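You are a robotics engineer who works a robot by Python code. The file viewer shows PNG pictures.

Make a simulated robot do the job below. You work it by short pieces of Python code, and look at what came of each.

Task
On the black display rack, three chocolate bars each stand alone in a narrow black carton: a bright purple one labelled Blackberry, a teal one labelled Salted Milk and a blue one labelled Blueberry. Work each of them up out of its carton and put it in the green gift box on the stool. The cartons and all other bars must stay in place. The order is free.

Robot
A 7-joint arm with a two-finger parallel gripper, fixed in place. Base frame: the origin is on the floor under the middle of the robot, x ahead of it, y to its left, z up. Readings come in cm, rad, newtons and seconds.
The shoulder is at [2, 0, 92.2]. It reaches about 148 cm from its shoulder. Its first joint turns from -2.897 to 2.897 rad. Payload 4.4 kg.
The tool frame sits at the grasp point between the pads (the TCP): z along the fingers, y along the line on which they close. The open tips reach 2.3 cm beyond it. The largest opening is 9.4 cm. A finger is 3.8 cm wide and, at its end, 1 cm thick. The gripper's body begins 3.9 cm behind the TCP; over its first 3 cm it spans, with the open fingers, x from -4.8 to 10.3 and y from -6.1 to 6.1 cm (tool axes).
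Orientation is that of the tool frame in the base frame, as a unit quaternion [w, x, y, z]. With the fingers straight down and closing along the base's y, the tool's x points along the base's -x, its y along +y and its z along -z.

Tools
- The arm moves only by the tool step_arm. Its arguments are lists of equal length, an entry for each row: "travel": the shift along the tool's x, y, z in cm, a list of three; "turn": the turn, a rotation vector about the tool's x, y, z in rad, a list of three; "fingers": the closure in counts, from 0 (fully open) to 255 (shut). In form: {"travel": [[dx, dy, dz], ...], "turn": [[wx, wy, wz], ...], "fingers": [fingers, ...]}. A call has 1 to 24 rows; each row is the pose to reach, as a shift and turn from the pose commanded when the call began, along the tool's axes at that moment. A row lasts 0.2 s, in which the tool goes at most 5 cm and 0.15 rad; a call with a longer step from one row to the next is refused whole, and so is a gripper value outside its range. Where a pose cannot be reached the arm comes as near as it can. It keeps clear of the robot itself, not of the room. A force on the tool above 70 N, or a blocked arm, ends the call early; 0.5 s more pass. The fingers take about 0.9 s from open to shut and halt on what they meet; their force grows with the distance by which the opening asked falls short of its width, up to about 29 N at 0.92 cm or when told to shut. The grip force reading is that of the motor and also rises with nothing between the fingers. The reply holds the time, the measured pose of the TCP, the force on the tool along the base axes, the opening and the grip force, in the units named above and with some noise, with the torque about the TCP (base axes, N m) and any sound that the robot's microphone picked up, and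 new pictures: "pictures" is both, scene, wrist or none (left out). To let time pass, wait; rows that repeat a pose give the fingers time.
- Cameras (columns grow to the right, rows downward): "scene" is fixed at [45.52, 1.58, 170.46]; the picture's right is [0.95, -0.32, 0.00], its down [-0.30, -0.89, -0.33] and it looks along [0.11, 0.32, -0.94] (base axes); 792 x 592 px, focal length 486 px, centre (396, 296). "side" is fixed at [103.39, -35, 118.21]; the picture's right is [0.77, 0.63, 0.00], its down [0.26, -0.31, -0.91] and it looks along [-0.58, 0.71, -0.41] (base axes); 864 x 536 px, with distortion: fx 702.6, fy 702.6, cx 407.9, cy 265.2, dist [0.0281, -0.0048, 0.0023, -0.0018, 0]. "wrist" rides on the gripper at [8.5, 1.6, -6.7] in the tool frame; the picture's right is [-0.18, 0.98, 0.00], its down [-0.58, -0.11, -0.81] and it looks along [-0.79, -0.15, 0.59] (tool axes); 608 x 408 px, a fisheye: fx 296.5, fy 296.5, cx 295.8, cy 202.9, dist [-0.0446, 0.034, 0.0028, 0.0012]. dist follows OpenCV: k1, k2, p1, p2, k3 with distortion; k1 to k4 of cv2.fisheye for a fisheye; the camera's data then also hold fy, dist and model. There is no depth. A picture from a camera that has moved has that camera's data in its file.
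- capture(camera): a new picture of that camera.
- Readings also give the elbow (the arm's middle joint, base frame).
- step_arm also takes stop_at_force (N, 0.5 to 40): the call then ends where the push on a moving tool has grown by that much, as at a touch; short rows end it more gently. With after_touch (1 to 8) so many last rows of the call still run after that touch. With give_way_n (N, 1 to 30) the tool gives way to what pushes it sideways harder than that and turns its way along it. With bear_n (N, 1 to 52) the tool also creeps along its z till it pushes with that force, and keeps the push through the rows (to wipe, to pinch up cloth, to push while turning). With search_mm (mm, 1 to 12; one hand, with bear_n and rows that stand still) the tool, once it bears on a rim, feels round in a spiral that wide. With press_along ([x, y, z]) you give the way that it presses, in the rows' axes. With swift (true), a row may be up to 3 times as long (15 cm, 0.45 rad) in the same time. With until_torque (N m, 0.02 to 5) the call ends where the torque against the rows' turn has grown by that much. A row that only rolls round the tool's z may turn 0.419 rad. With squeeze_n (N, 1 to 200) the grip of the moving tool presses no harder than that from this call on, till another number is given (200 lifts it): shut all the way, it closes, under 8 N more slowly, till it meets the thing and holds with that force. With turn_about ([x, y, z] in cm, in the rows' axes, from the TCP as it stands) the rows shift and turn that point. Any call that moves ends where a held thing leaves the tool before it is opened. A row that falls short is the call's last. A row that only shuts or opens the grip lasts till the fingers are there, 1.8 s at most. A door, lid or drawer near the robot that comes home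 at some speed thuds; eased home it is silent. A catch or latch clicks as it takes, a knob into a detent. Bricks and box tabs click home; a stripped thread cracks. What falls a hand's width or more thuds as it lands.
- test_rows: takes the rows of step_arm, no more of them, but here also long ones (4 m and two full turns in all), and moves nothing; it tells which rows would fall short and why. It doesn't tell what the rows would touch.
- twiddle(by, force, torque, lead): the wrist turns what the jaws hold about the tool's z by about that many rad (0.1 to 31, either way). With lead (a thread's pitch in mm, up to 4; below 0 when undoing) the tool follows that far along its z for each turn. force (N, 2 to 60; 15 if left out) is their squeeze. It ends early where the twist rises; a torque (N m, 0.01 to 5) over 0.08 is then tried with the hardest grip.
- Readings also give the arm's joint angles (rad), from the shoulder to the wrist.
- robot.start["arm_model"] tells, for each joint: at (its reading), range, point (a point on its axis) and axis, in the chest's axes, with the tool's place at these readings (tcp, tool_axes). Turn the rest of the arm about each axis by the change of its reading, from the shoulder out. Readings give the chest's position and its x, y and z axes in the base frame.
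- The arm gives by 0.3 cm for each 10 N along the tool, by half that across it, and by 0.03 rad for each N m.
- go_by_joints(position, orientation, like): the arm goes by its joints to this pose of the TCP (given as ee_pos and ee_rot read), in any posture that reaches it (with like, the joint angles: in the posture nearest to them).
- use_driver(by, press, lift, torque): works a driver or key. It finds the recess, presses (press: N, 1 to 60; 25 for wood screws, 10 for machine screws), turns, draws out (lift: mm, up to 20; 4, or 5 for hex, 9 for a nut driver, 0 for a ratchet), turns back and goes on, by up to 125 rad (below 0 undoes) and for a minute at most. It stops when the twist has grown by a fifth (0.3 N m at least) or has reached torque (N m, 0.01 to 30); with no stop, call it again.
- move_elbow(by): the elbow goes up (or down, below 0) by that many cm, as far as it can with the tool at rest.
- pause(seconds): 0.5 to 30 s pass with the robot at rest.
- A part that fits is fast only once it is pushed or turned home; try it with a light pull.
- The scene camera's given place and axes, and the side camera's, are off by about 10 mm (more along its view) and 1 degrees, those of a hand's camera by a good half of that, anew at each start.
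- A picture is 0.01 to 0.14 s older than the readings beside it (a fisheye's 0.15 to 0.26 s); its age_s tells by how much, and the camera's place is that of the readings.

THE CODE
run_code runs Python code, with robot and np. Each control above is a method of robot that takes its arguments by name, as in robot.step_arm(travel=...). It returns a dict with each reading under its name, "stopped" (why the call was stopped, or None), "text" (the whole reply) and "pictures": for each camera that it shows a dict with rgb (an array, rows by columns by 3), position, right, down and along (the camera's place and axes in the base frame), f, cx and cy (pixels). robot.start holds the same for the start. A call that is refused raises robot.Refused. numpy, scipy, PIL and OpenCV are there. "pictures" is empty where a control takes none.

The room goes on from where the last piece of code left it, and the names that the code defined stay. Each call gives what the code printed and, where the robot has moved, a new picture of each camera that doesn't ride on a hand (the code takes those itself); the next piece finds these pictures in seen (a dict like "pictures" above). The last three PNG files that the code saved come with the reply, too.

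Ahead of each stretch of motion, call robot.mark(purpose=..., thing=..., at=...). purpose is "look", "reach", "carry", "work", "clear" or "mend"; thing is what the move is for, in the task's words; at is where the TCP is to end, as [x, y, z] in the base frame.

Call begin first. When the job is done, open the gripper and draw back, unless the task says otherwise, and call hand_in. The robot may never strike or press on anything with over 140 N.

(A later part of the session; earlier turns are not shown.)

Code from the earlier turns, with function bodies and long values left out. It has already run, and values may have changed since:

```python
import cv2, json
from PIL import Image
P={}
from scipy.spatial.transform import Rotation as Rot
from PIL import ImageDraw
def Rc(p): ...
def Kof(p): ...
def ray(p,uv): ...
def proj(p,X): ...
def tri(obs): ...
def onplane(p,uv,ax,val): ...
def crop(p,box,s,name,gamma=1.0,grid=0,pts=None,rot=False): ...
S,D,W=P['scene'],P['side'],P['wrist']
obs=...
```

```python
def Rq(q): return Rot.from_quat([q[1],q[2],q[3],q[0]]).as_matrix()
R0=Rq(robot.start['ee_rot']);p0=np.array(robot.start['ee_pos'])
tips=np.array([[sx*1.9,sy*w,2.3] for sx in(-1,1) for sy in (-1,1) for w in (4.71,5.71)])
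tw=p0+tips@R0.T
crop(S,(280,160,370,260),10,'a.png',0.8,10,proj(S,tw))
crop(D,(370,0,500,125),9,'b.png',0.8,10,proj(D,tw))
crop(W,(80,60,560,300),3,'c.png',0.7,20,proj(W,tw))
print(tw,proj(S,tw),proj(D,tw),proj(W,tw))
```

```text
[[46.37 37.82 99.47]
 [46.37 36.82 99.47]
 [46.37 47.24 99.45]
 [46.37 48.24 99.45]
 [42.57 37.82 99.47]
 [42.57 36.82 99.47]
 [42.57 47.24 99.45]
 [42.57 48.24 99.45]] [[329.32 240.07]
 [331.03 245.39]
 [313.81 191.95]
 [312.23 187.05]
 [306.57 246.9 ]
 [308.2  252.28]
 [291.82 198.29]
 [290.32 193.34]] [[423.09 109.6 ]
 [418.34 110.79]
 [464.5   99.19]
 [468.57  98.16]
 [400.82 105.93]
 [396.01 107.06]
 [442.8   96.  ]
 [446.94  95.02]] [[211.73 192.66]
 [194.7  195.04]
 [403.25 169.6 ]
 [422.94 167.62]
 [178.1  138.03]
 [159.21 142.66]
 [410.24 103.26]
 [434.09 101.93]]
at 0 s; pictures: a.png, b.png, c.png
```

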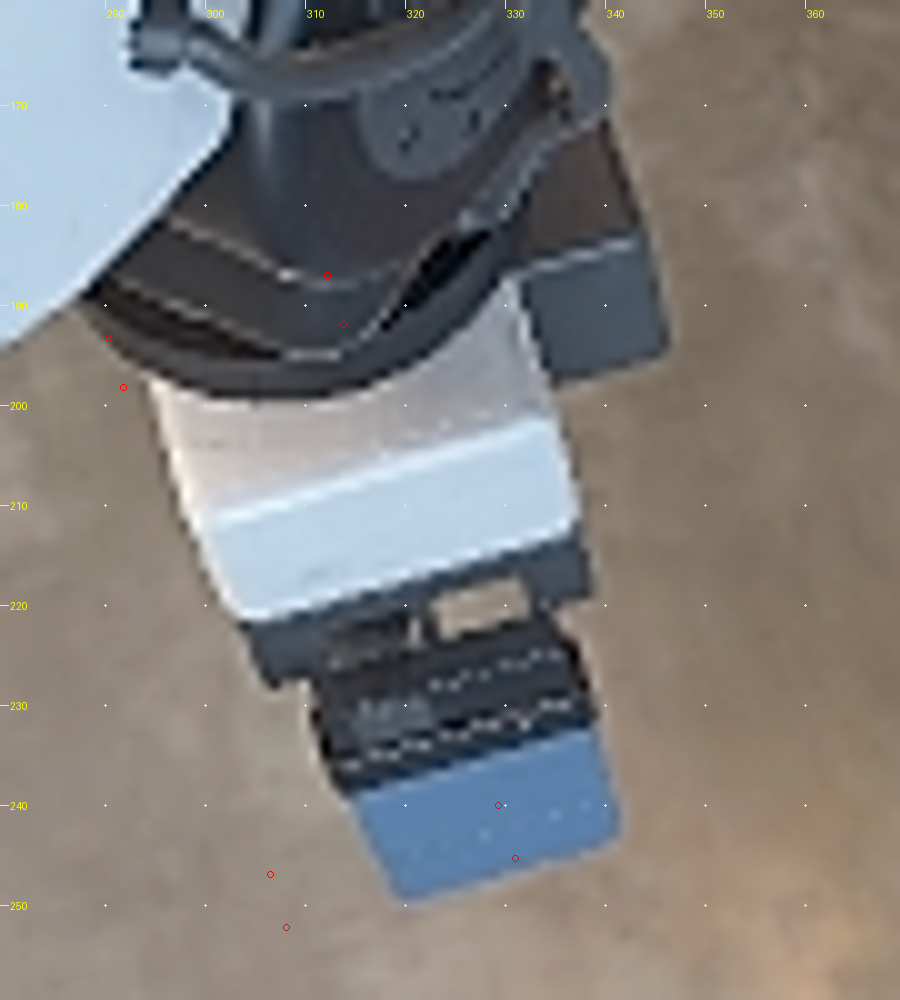

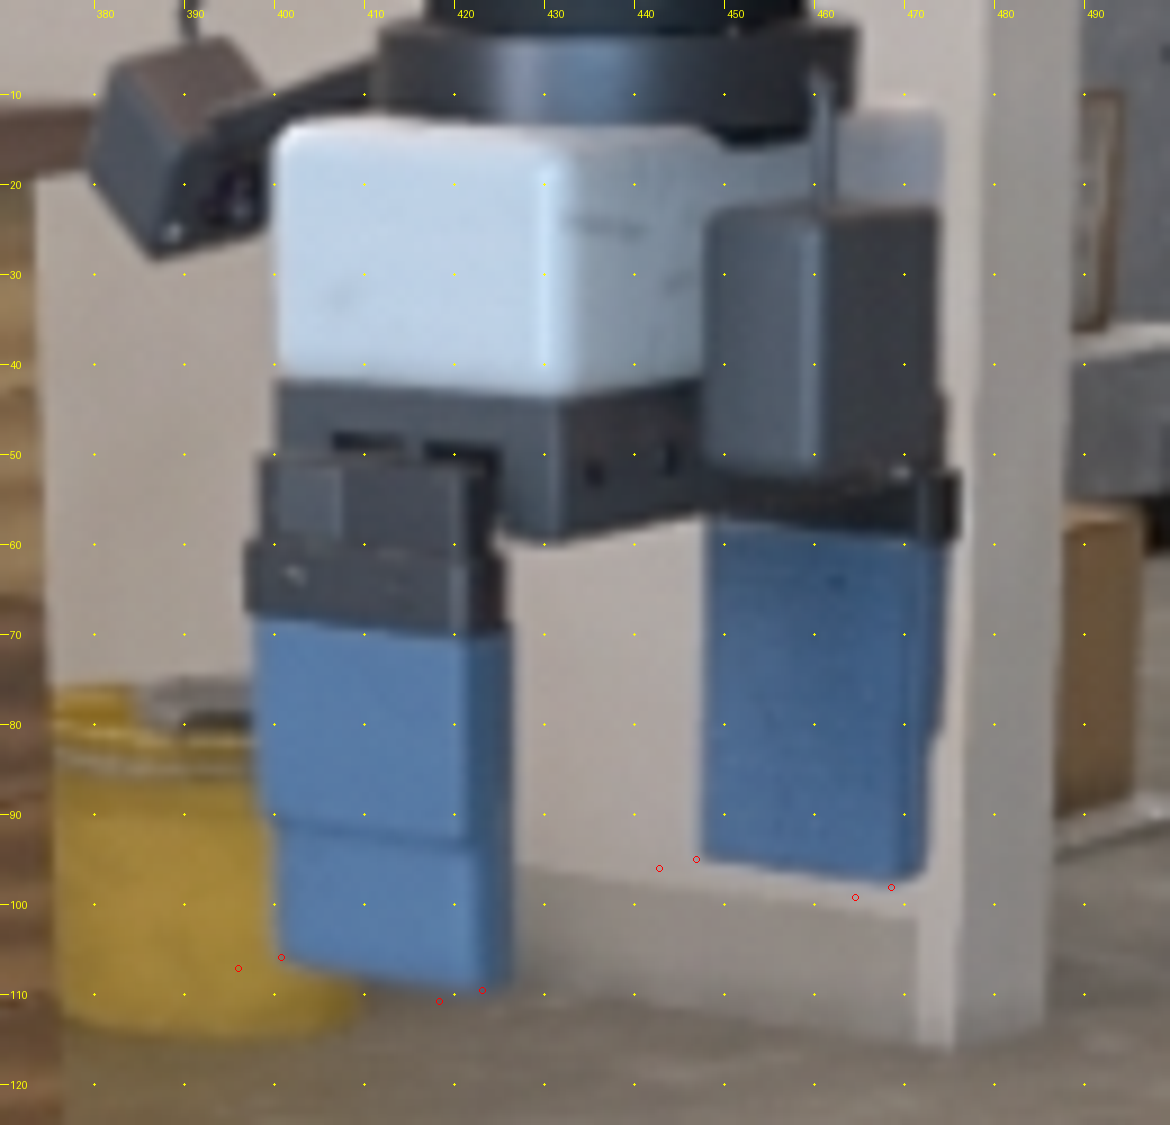

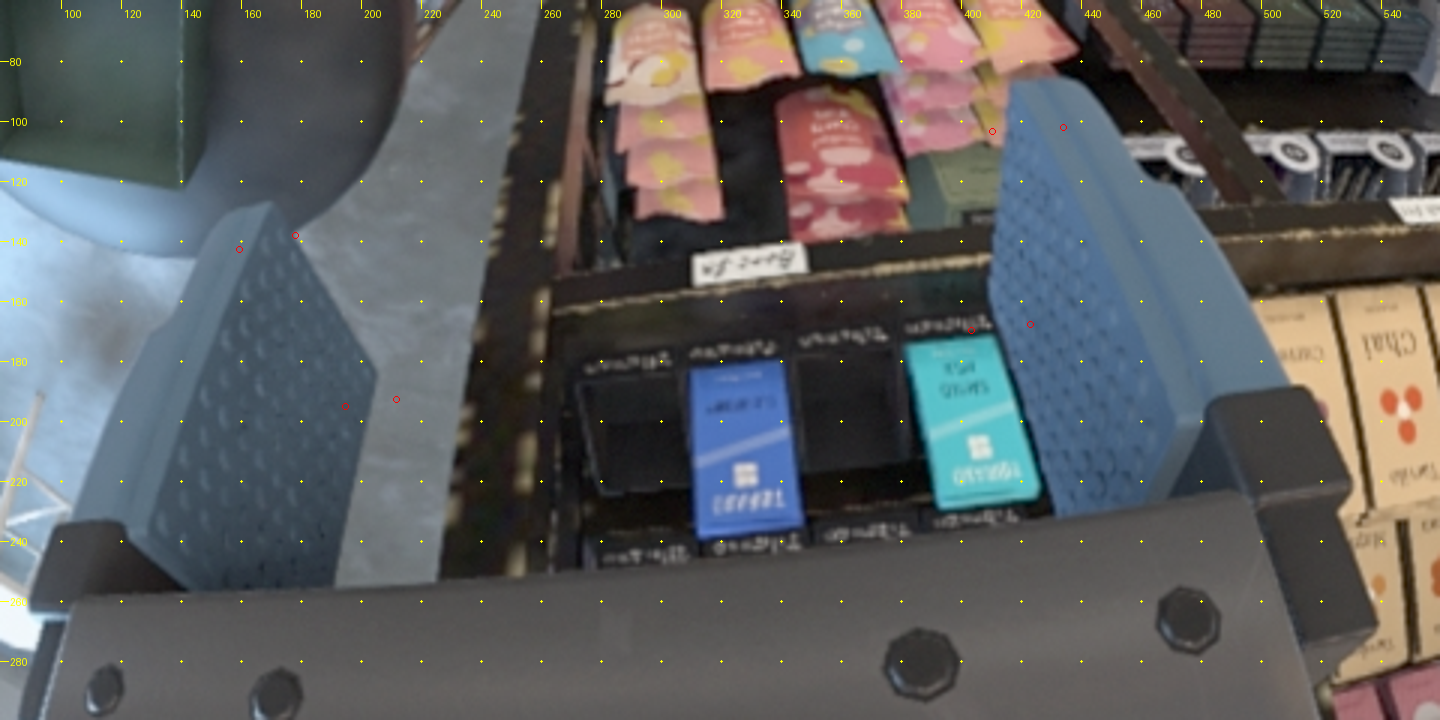

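```python
from scipy.optimize import least_squares
def adj(p,x):
    # x: rotation (cam axes), shift (cam axes)
    q=dict(p);R=Rc(p);q['position']=np.array(p['position'])+R.T@x[3:6]
    R2=Rot.from_rotvec(x[:3]).as_matrix()@R
    q['right'],q['down'],q['along']=R2
    return q
IM={'S':('s',S),'D':('d',D),'W':('w',W)}
known=[('S',tw[1],(342,243.5)),('S',tw[5],(319.5,250)),
('D',tw[5],(400,106)),('D',tw[1],(422.5,110)),('D',tw[0],(427,108.8)),('D',tw[6],(447.3,95)),('D',tw[2],(468.5,98)),('D',tw[3],(472.7,97)),
('W',tw[0],(205.5,183)),('W',tw[4],(169.5,126)),('W',tw[2],(408.5,158)),('W',tw[6],(417,86))]
nm={id(S):'S',id(D):'D',id(W):'W'}
pts={k:[(nm[id(p)],uv) for p,uv in o] for k,o in obs.items()}
pts.update({'A':[('S',(382.7,369.5)),('D',(346.5,344.7)),('W',(140.5,56.7))],
'B':[('S',(444.7,384)),('D',(376,400)),('W',(140.5,123))],
'C':[('S',(431.3,449.7)),('D',(260,424)),('W',(77.7,112.5))],
'D':[('S',(367,433.5)),('D',(243.7,363)),('W',(67.7,48.5))],
'Bb':[('D',(376,430)),('W',(148.5,109))],
'lab1':[('S',(477.5,257.5)),('W',(310.3,155))],
'lab2':[('S',(467.5,229.5)),('W',(349,150))],
})
def BA(extra=None):
    names=list(pts)
    X0=np.array([tri([(IM[c][1],uv) for c,uv in pts[k]])[0] for k in names])
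    def res(v):
        cx={'s':v[:6],'d':v[6:12],'w':v[12:18]}
        C={k:adj(p,cx[t]) for k,(t,p) in IM.items()}
        X=dict(zip(names,v[18:].reshape(-1,3)))
        r=[]
        for t,s in(('s',1),('d',1),('w',.6)):
            r+=list(cx[t][:3]/(0.012*s))+list(cx[t][3:]/(np.array([.7,.7,1.3])*s))
        for c,x,uv in known: r+=list((proj(C[c],x)[0]-uv)/(2.0 if IM[c][0]=='w' else .8))
        for k in names:
            for c,uv in pts[k]: r+=list((proj(C[c],X[k])[0]-uv)/.7)
        for a,b in(('A','B'),('B','C'),('C','D'),('blue nb','pur fb'),('blue nf','teal ff')): r.append((X[a][2]-X[b][2])/.1)
        if extra: r+=extra(X)
        return np.array(r)
    s=least_squares(res,np.r_[np.zeros(18),X0.ravel()],loss='soft_l1')
    v=s.x;cov=np.linalg.inv(s.jac.T@s.jac);sd=np.sqrt(np.diag(cov))
    print('cost',s.cost,len(s.fun),'max',np.abs(s.fun).max())
    cx={'s':v[:6],'d':v[6:12],'w':v[12:18]}
    for t in cx: print(t,np.degrees(cx[t][:3]),cx[t][3:])
    X=dict(zip(names,v[18:].reshape(-1,3)))
    for k,e in zip(names,sd[18:].reshape(-1,3)): print(k,X[k],e)
    return cx,X
CX,X=BA()
Sa,Da,Wa=adj(S,CX['s']),adj(D,CX['d']),adj(W,CX['w'])
```

```text
cost 11.400926276563077 139 max 1.578803252758996
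s [0.22 0.78 1.09] [-0.51 -0.1  -0.12]
d [0.22 0.24 0.02] [-0.12 -0.39  0.56]
w [ 0.15  0.09 -0.2 ] [0.07 0.36 0.81]
blue nb [81.77 38.42 83.25] [0.32 0.25 0.23]
blue fb [81.58 44.55 83.17] [0.31 0.21 0.23]
blue nf [80.72 38.46 83.22] [0.31 0.24 0.23]
blue ff [80.59 44.62 83.15] [0.3  0.27 0.24]
teal nb [81.58 52.59 83.24] [0.31 0.27 0.24]
teal fb [81.6  58.66 83.21] [0.31 0.27 0.24]
teal nf [80.59 52.57 83.28] [0.3  0.3  0.25]
teal ff [80.62 58.54 83.26] [0.3  0.32 0.24]
pur nb [81.58 59.55 83.24] [0.31 0.34 0.26]
pur fb [81.69 65.38 83.27] [0.31 0.36 0.24]
pur nf [80.6  59.49 83.3 ] [0.3  0.34 0.26]
pur ff [80.6  65.58 83.25] [0.3  0.37 0.26]
A [47.37 20.26 72.43] [0.2  0.22 0.24]
B [58.32 13.74 72.42] [0.25 0.26 0.24]
C [51.78  2.68 72.46] [0.26 0.32 0.25]
D [40.87  9.21 72.49] [0.23 0.29 0.26]
Bb [58.3  13.66 68.34] [0.27 0.28 0.28]
lab1 [75.61 39.33 68.76] [0.39 0.25 0.46]
lab2 [75.9  46.69 68.46] [0.41 0.24 0.46]
at 0 s; pictures: none, as the robot has not moved
```

```python
for n,uv,y in [('front top',(627,408),31.1),('peak',(683,397.5),31.1),('back top',(705,406),31.1),('back low',(702,445),31.1),
 ('front top2',(652,380),38.1),('peak2',(707,369.5),38.1),('back2',(726,376),38.1)]:
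    print(n,onplane(Da,uv,1,y))
print('blue low visible',onplane(Wa,(309,182.5),0,80.6),onplane(Wa,(341,179),0,80.6),onplane(Sa,(492,226),0,80.6),onplane(Sa,(502.5,249.5),0,80.6))
print(tri([(Wa,(309,182.5)),(Sa,(502.5,249.5))]),tri([(Wa,(341,179)),(Sa,(492,226))]))
print(tri([(Wa,(380.5,174)),(Sa,(480,196.5))]),tri([(Wa,(411,170.5)),(Sa,(471,175))]))
def yline(o1):
    A=[];b=[]
    for p,uv in o1:
        o,d=ray(p,uv);n=np.array([d[2],-d[0]]);n/=np.linalg.norm(n);A.append(n);b.append(n@o[[0,2]])
    s=np.linalg.lstsq(np.array(A),np.array(b),rcond=None)[0];return s,np.array(A)@s-b
print('shelf edge',yline([(Wa,(270,163)),(Wa,(400,146)),(Sa,(450,178.5)),(Sa,(466,222))]))
# averaged pictures
def avg(c,n=8):
    ps=[robot.capture(camera=c)['pictures'][c] for i in range(n)]
    q=dict(ps[-1]);q['rgb']=np.mean([p['rgb'] for p in ps],0)
    q['position']=np.mean([p['position'] for p in ps],0)
    return q
Sv,Dv,Wv=[adj(avg(c),CX[t]) for c,t in(('scene','s'),('side','d'),('wrist','w'))]
crop(Sv,(430,90,570,290),7,'a.png',0.4,10)
crop(Dv,(580,280,800,500),6,'b.png',0.45,10)
crop(Wv,(240,130,440,260),7,'c.png',0.4,10)
```

```text
front top [80.23 31.1  71.72]
peak [85.83 31.1  75.61]
back top [88.07 31.1  75.58]
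back low [88.53 31.1  70.9 ]
front top2 [80.24 38.1  71.85]
peak2 [85.95 38.1  75.64]
back2 [87.98 38.1  75.64]
blue low visible [80.6  38.31 71.29] [80.6  44.55 71.36] [80.6  44.52 71.36] [80.6  38.21 71.71]
(array([80.74, 38.34, 71.22]), [0.06, 0.06]) (array([80.61, 44.54, 71.34]), [0.01, 0.01])
(array([80.69, 52.46, 71.23]), [0.11, 0.11]) (array([80.82, 58.74, 71.  ]), [0.05, 0.05])
shelf edge (array([76.33, 68.6 ]), array([ 0.14, -0.14,  0.17, -0.17]))
at 0 s; pictures: a.png, b.png, c.png
```

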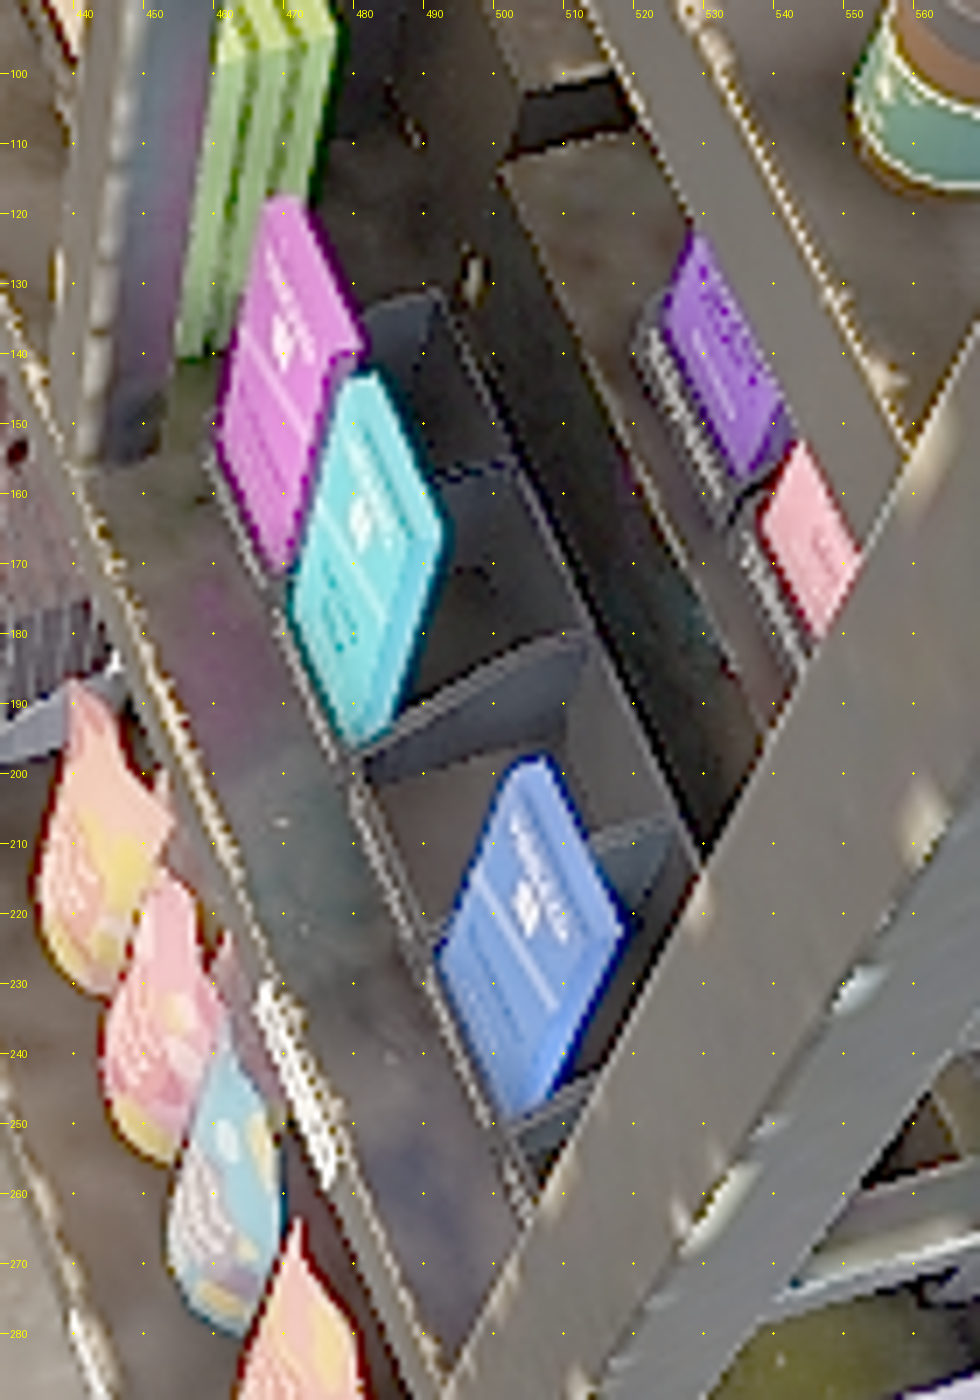

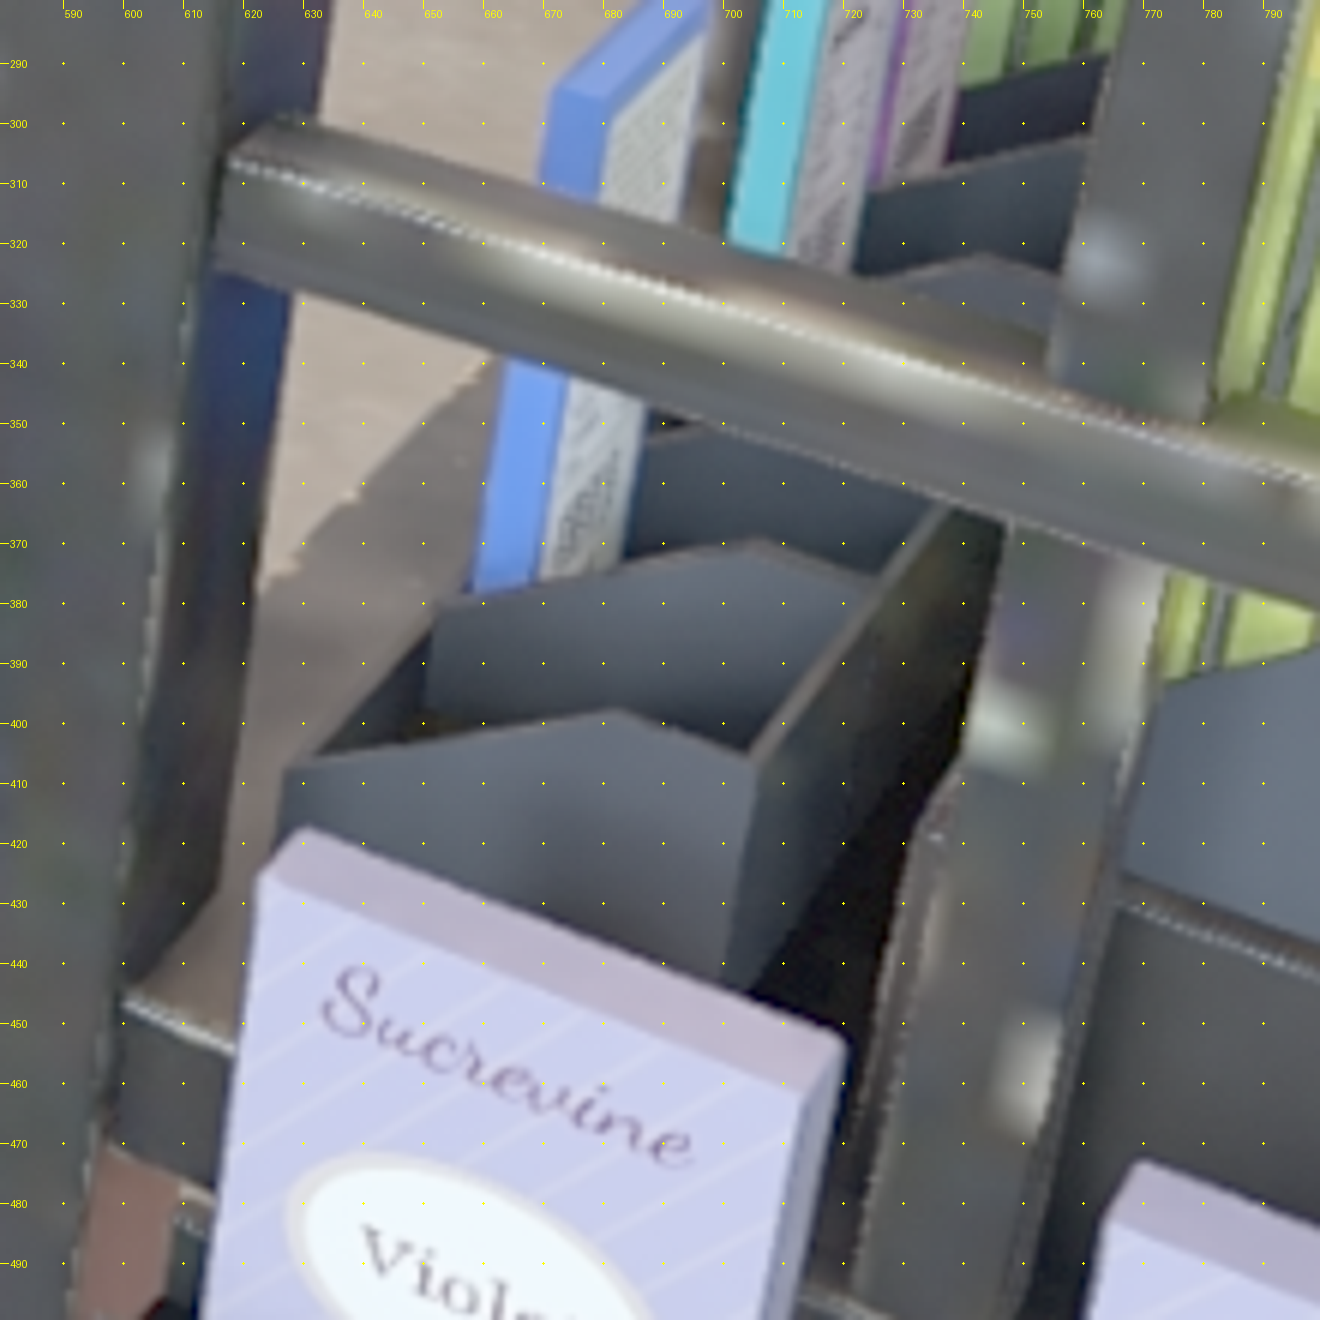

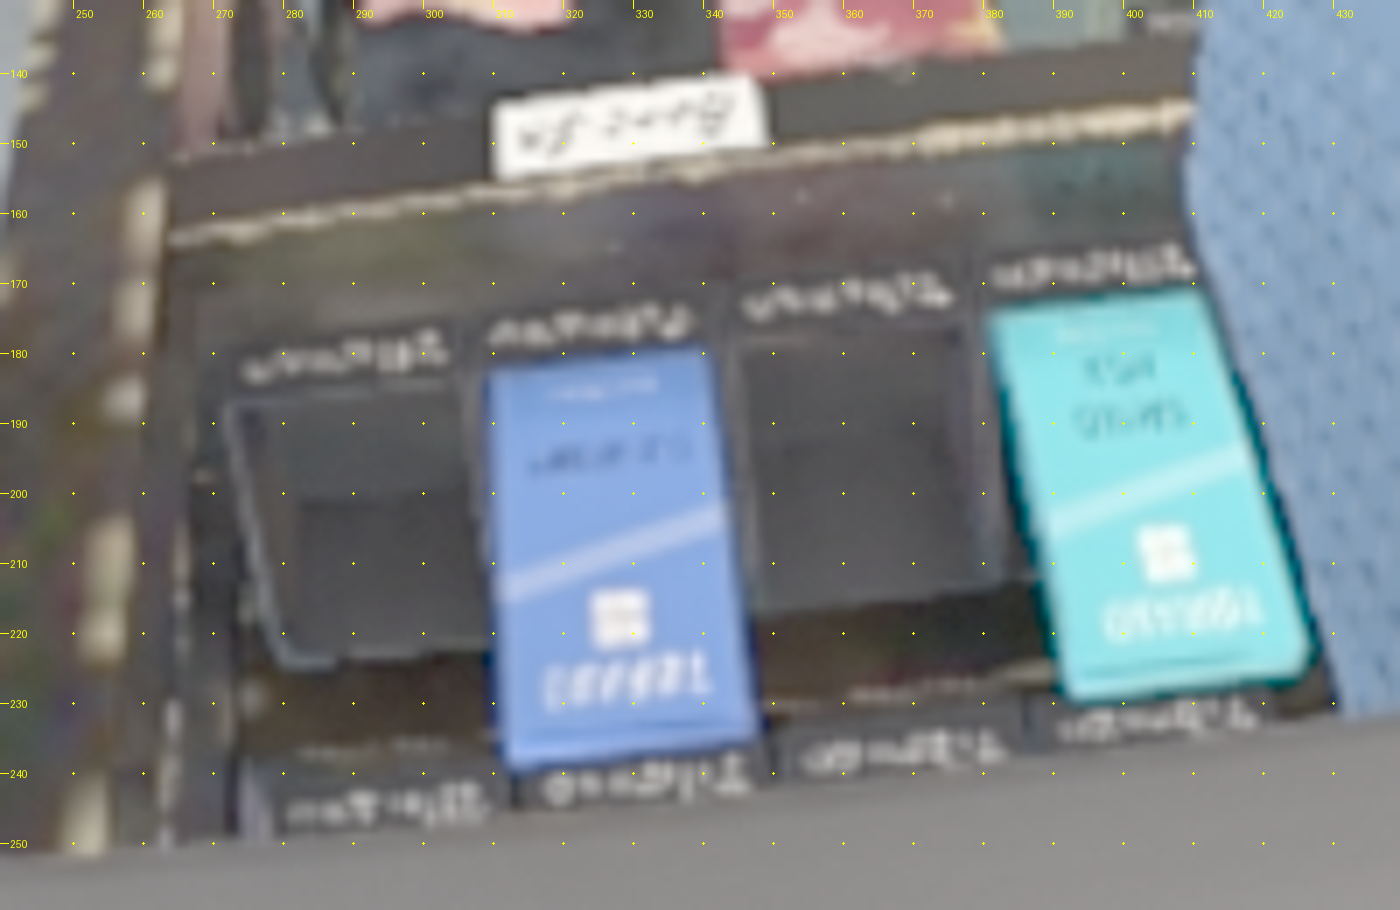

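```python
print('floor corner scene',onplane(Sa,(510,195.5),1,51.9),onplane(Sa,(510,195.5),0,87.8))
print('floor edge wrist',onplane(Wa,(283,201),0,87.8),onplane(Wa,(305,199.5),0,87.8))
print('back top',yline([(Wa,(290,224)),(Wa,(365,215.5)),(Sa,(503,156)),(Sa,(520,193))]))
print('front top',yline([(Wa,(280,186.5)),(Wa,(355,178)),(Sa,(485,209)),(Sa,(490,220))]))
print('post base scene',[onplane(Sa,uv,2,68.7) for uv in [(441,156),(452,155)]])
print('corner post base side',[onplane(Da,uv,2,68.7) for uv in [(600,446),(615,428)]], 'wrist',onplane(Wa,(263,164),2,68.7))
print('green top',tri([(Sa,(477,95)),(Da,(781,215))]),tri([(Sa,(462,98)),(Da,(755,209.5))]))
print('back purple',tri([(Sa,(529,123)),(Da,(854,203))]))
for z in (95,100,105,110,115,120,125): print(z,'upper shelf edge',onplane(Sa,(558,146),2,z),onplane(Sa,(490,15),2,z), 'lower edge',onplane(Sa,(545,155),2,z))
for uv in [(740,0),(760,0),(800,0),(864,0),(864,100)]:
    print(uv,[onplane(Da,uv,1,y) for y in (30,50,70)])
crop(Sv,(400,0,792,300),4,'a.png',0.5,20)
crop(Dv,(640,0,864,300),5,'b.png',0.6,20)
```

```text
floor corner scene [88.52 51.9  68.84] [87.8  51.07 70.52]
floor edge wrist [87.8  31.46 69.58] [87.8  36.36 69.86]
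back top (array([87.99, 75.56]), array([ 0.04, -0.04, -0.02,  0.02]))
front top (array([80.66, 71.4 ]), array([-0.04,  0.04, -0.04,  0.04]))
post base scene [array([76.5 , 67.46, 68.7 ]), array([79.19, 66.91, 68.7 ])]
corner post base side [array([79.39, 26.83, 68.7 ]), array([79.29, 30.86, 68.7 ])] wrist [76.42 30.03 68.7 ]
green top (array([84.14, 69.6 , 84.61]), [0.1, 0.1]) (array([80.72, 69.82, 84.59]), [0.12, 0.12])
back purple (array([91.58, 57.06, 90.22]), [2.24, 2.24])
95 upper shelf edge [89.63 46.05 95.  ] [89.2  79.79 95.  ] lower edge [86.58 44.96 95.  ]
100 upper shelf edge [ 86.68  43.12 100.  ] [ 86.28  74.64 100.  ] lower edge [ 83.83  42.11 100.  ]
105 upper shelf edge [ 83.73  40.19 105.  ] [ 83.36  69.48 105.  ] lower edge [ 81.09  39.25 105.  ]
110 upper shelf edge [ 80.78  37.27 110.  ] [ 80.44  64.32 110.  ] lower edge [ 78.34  36.4  110.  ]
115 upper shelf edge [ 77.84  34.34 115.  ] [ 77.52  59.16 115.  ] lower edge [ 75.6   33.54 115.  ]
120 upper shelf edge [ 74.89  31.41 120.  ] [ 74.6  54.  120. ] lower edge [ 72.85  30.69 120.  ]
125 upper shelf edge [ 71.94  28.49 125.  ] [ 71.68  48.85 125.  ] lower edge [ 70.1   27.84 125.  ]
(740, 0) [array([ 84.69,  30.  , 114.48]), array([ 79.06,  50.  , 113.28]), array([ 73.43,  70.  , 112.08])]
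(760, 0) [array([ 86.21,  30.  , 114.53]), array([ 81.04,  50.  , 113.35]), array([ 75.88,  70.  , 112.16])]
(800, 0) [array([ 89.09,  30.  , 114.62]), array([ 84.82,  50.  , 113.47]), array([ 80.55,  70.  , 112.32])]
(864, 0) [array([ 93.33,  30.  , 114.76]), array([ 90.38,  50.  , 113.65]), array([ 87.42,  70.  , 112.54])]
(864, 100) [array([ 95.  ,  30.  , 107.64]), array([ 92.56,  50.  , 104.33]), array([ 90.12,  70.  , 101.02])]
at 0 s; pictures: a.png, b.png
```

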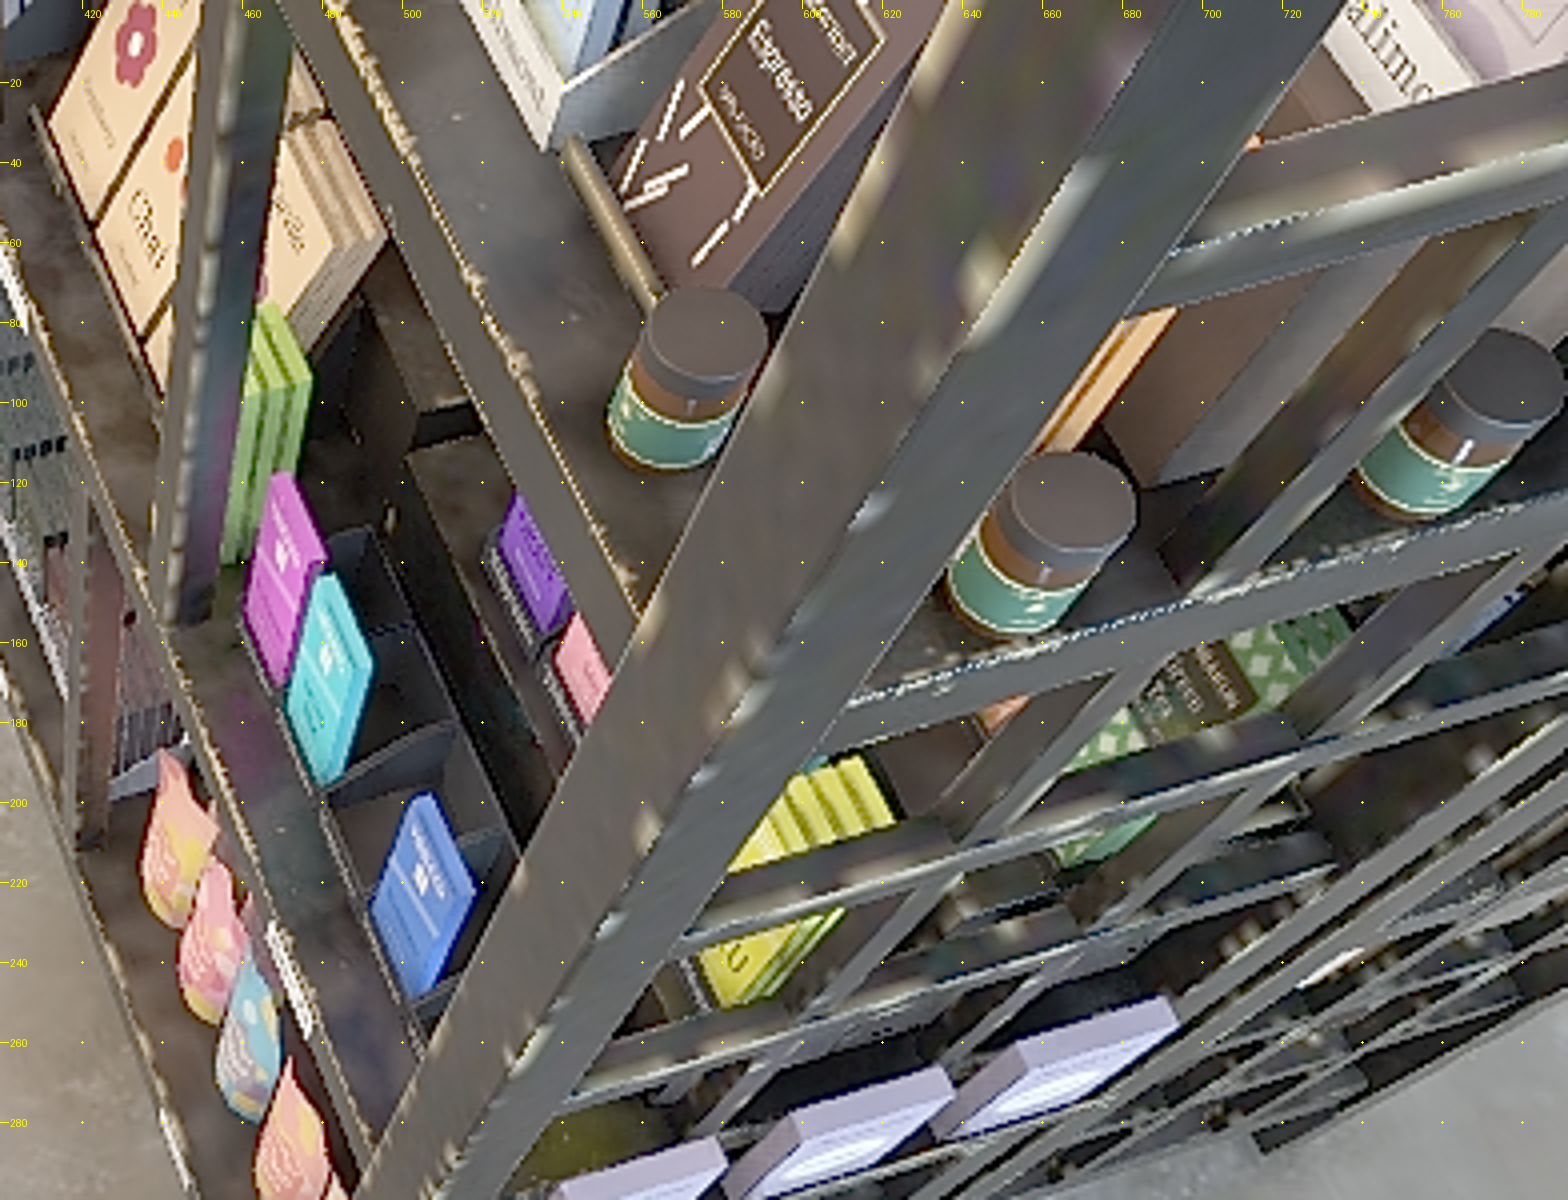

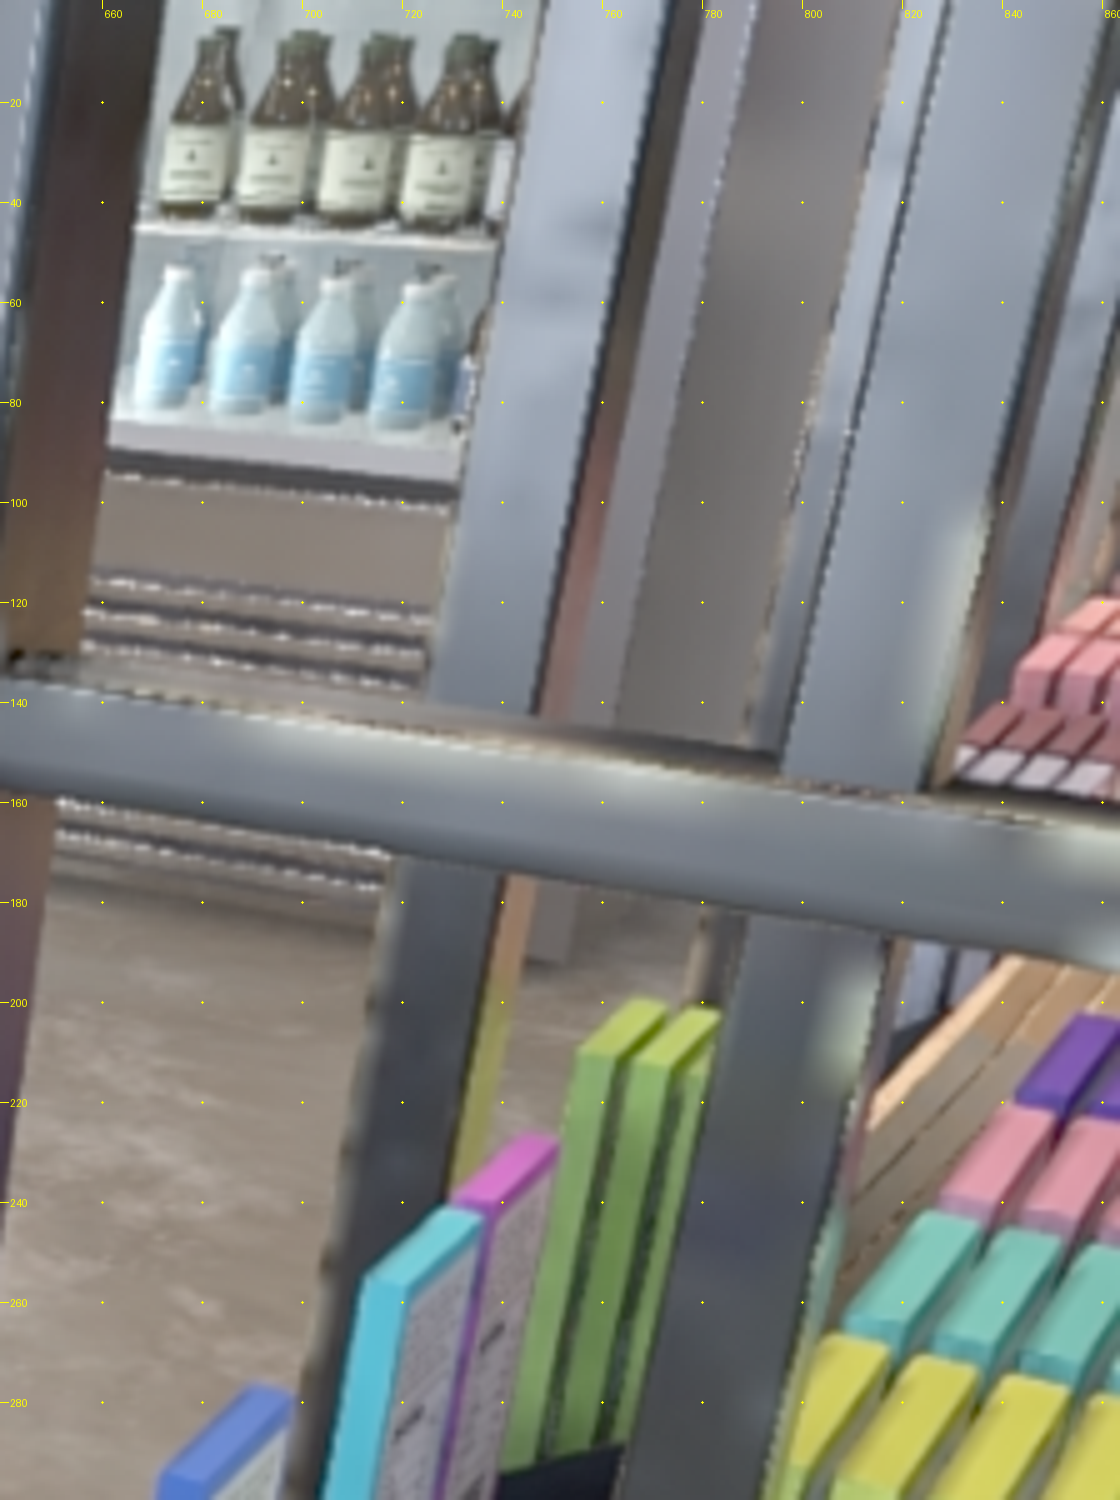

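```python
AM=robot.start['arm_model'];CH=np.array([0,0,92.28])
def FK(q):
    R=np.eye(3);t=np.zeros(3);Ts=[]
    for i in range(7):
        a=np.array(AM['axis'][i]);a=a/np.linalg.norm(a);p=np.array(AM['point'][i])+CH
        Ri=Rot.from_rotvec(a*(q[i]-AM['at'][i])).as_matrix()
        t=R@(p-Ri@p)+t;R=R@Ri;Ts.append((R,t))
    return R@(np.array(AM['tcp'])+CH)+t,R@np.array(AM['tool_axes']).T,Ts
rng=np.array(AM['range'])
def IK(p,R,q0,j3):
    def f(q):
        P_,R_,_=FK(q);return np.r_[P_-p,30*Rot.from_matrix(R_@R.T).as_rotvec(),3*(q[2]-j3)]
    s=least_squares(f,np.clip(q0,rng[:,0]+1e-3,rng[:,1]-1e-3),bounds=(rng[:,0],rng[:,1]));return s.x,np.linalg.norm(s.fun[:6])
q0=np.array(robot.start['joint angles'])
w0=np.array(AM['point'][5])+CH;a5=np.array(AM['axis'][4]);a6=np.array(AM['axis'][5]);n5=np.cross(a5,a6)
drum=np.array([w0+a6*s+5.2*(np.cos(t)*a5+np.sin(t)*n5) for s in(-4.3,4.3) for t in np.linspace(0,6.28,24)])
fore=np.array([w0-a5*l+a6*s*3.5+n5*t*3.5 for l in np.arange(4,42,2) for s in(-1,1) for t in(-1,1)])
crop(Sv,(0,70,360,330),4,'a.png',0.8,20,np.r_[proj(Sa,drum),proj(Sa,fore)])
print('pole',tri([(Sa,(137,461)),(Da,(114,263))]))
crop(Sv,(0,300,520,592),3,'b.png',0.8,20)
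print('platform',onplane(Sa,(225,418),2,71),onplane(Sa,(250,428),2,71),onplane(Sa,(280,580),2,71))
```

```text
pole (array([-3.97, 17.73, 70.26]), [0.18, 0.18])
platform [14.42 20.7  71.  ] [18.81 17.3  71.  ] [ 18.58 -10.46  71.  ]
at 0 s; pictures: a.png, b.png
```

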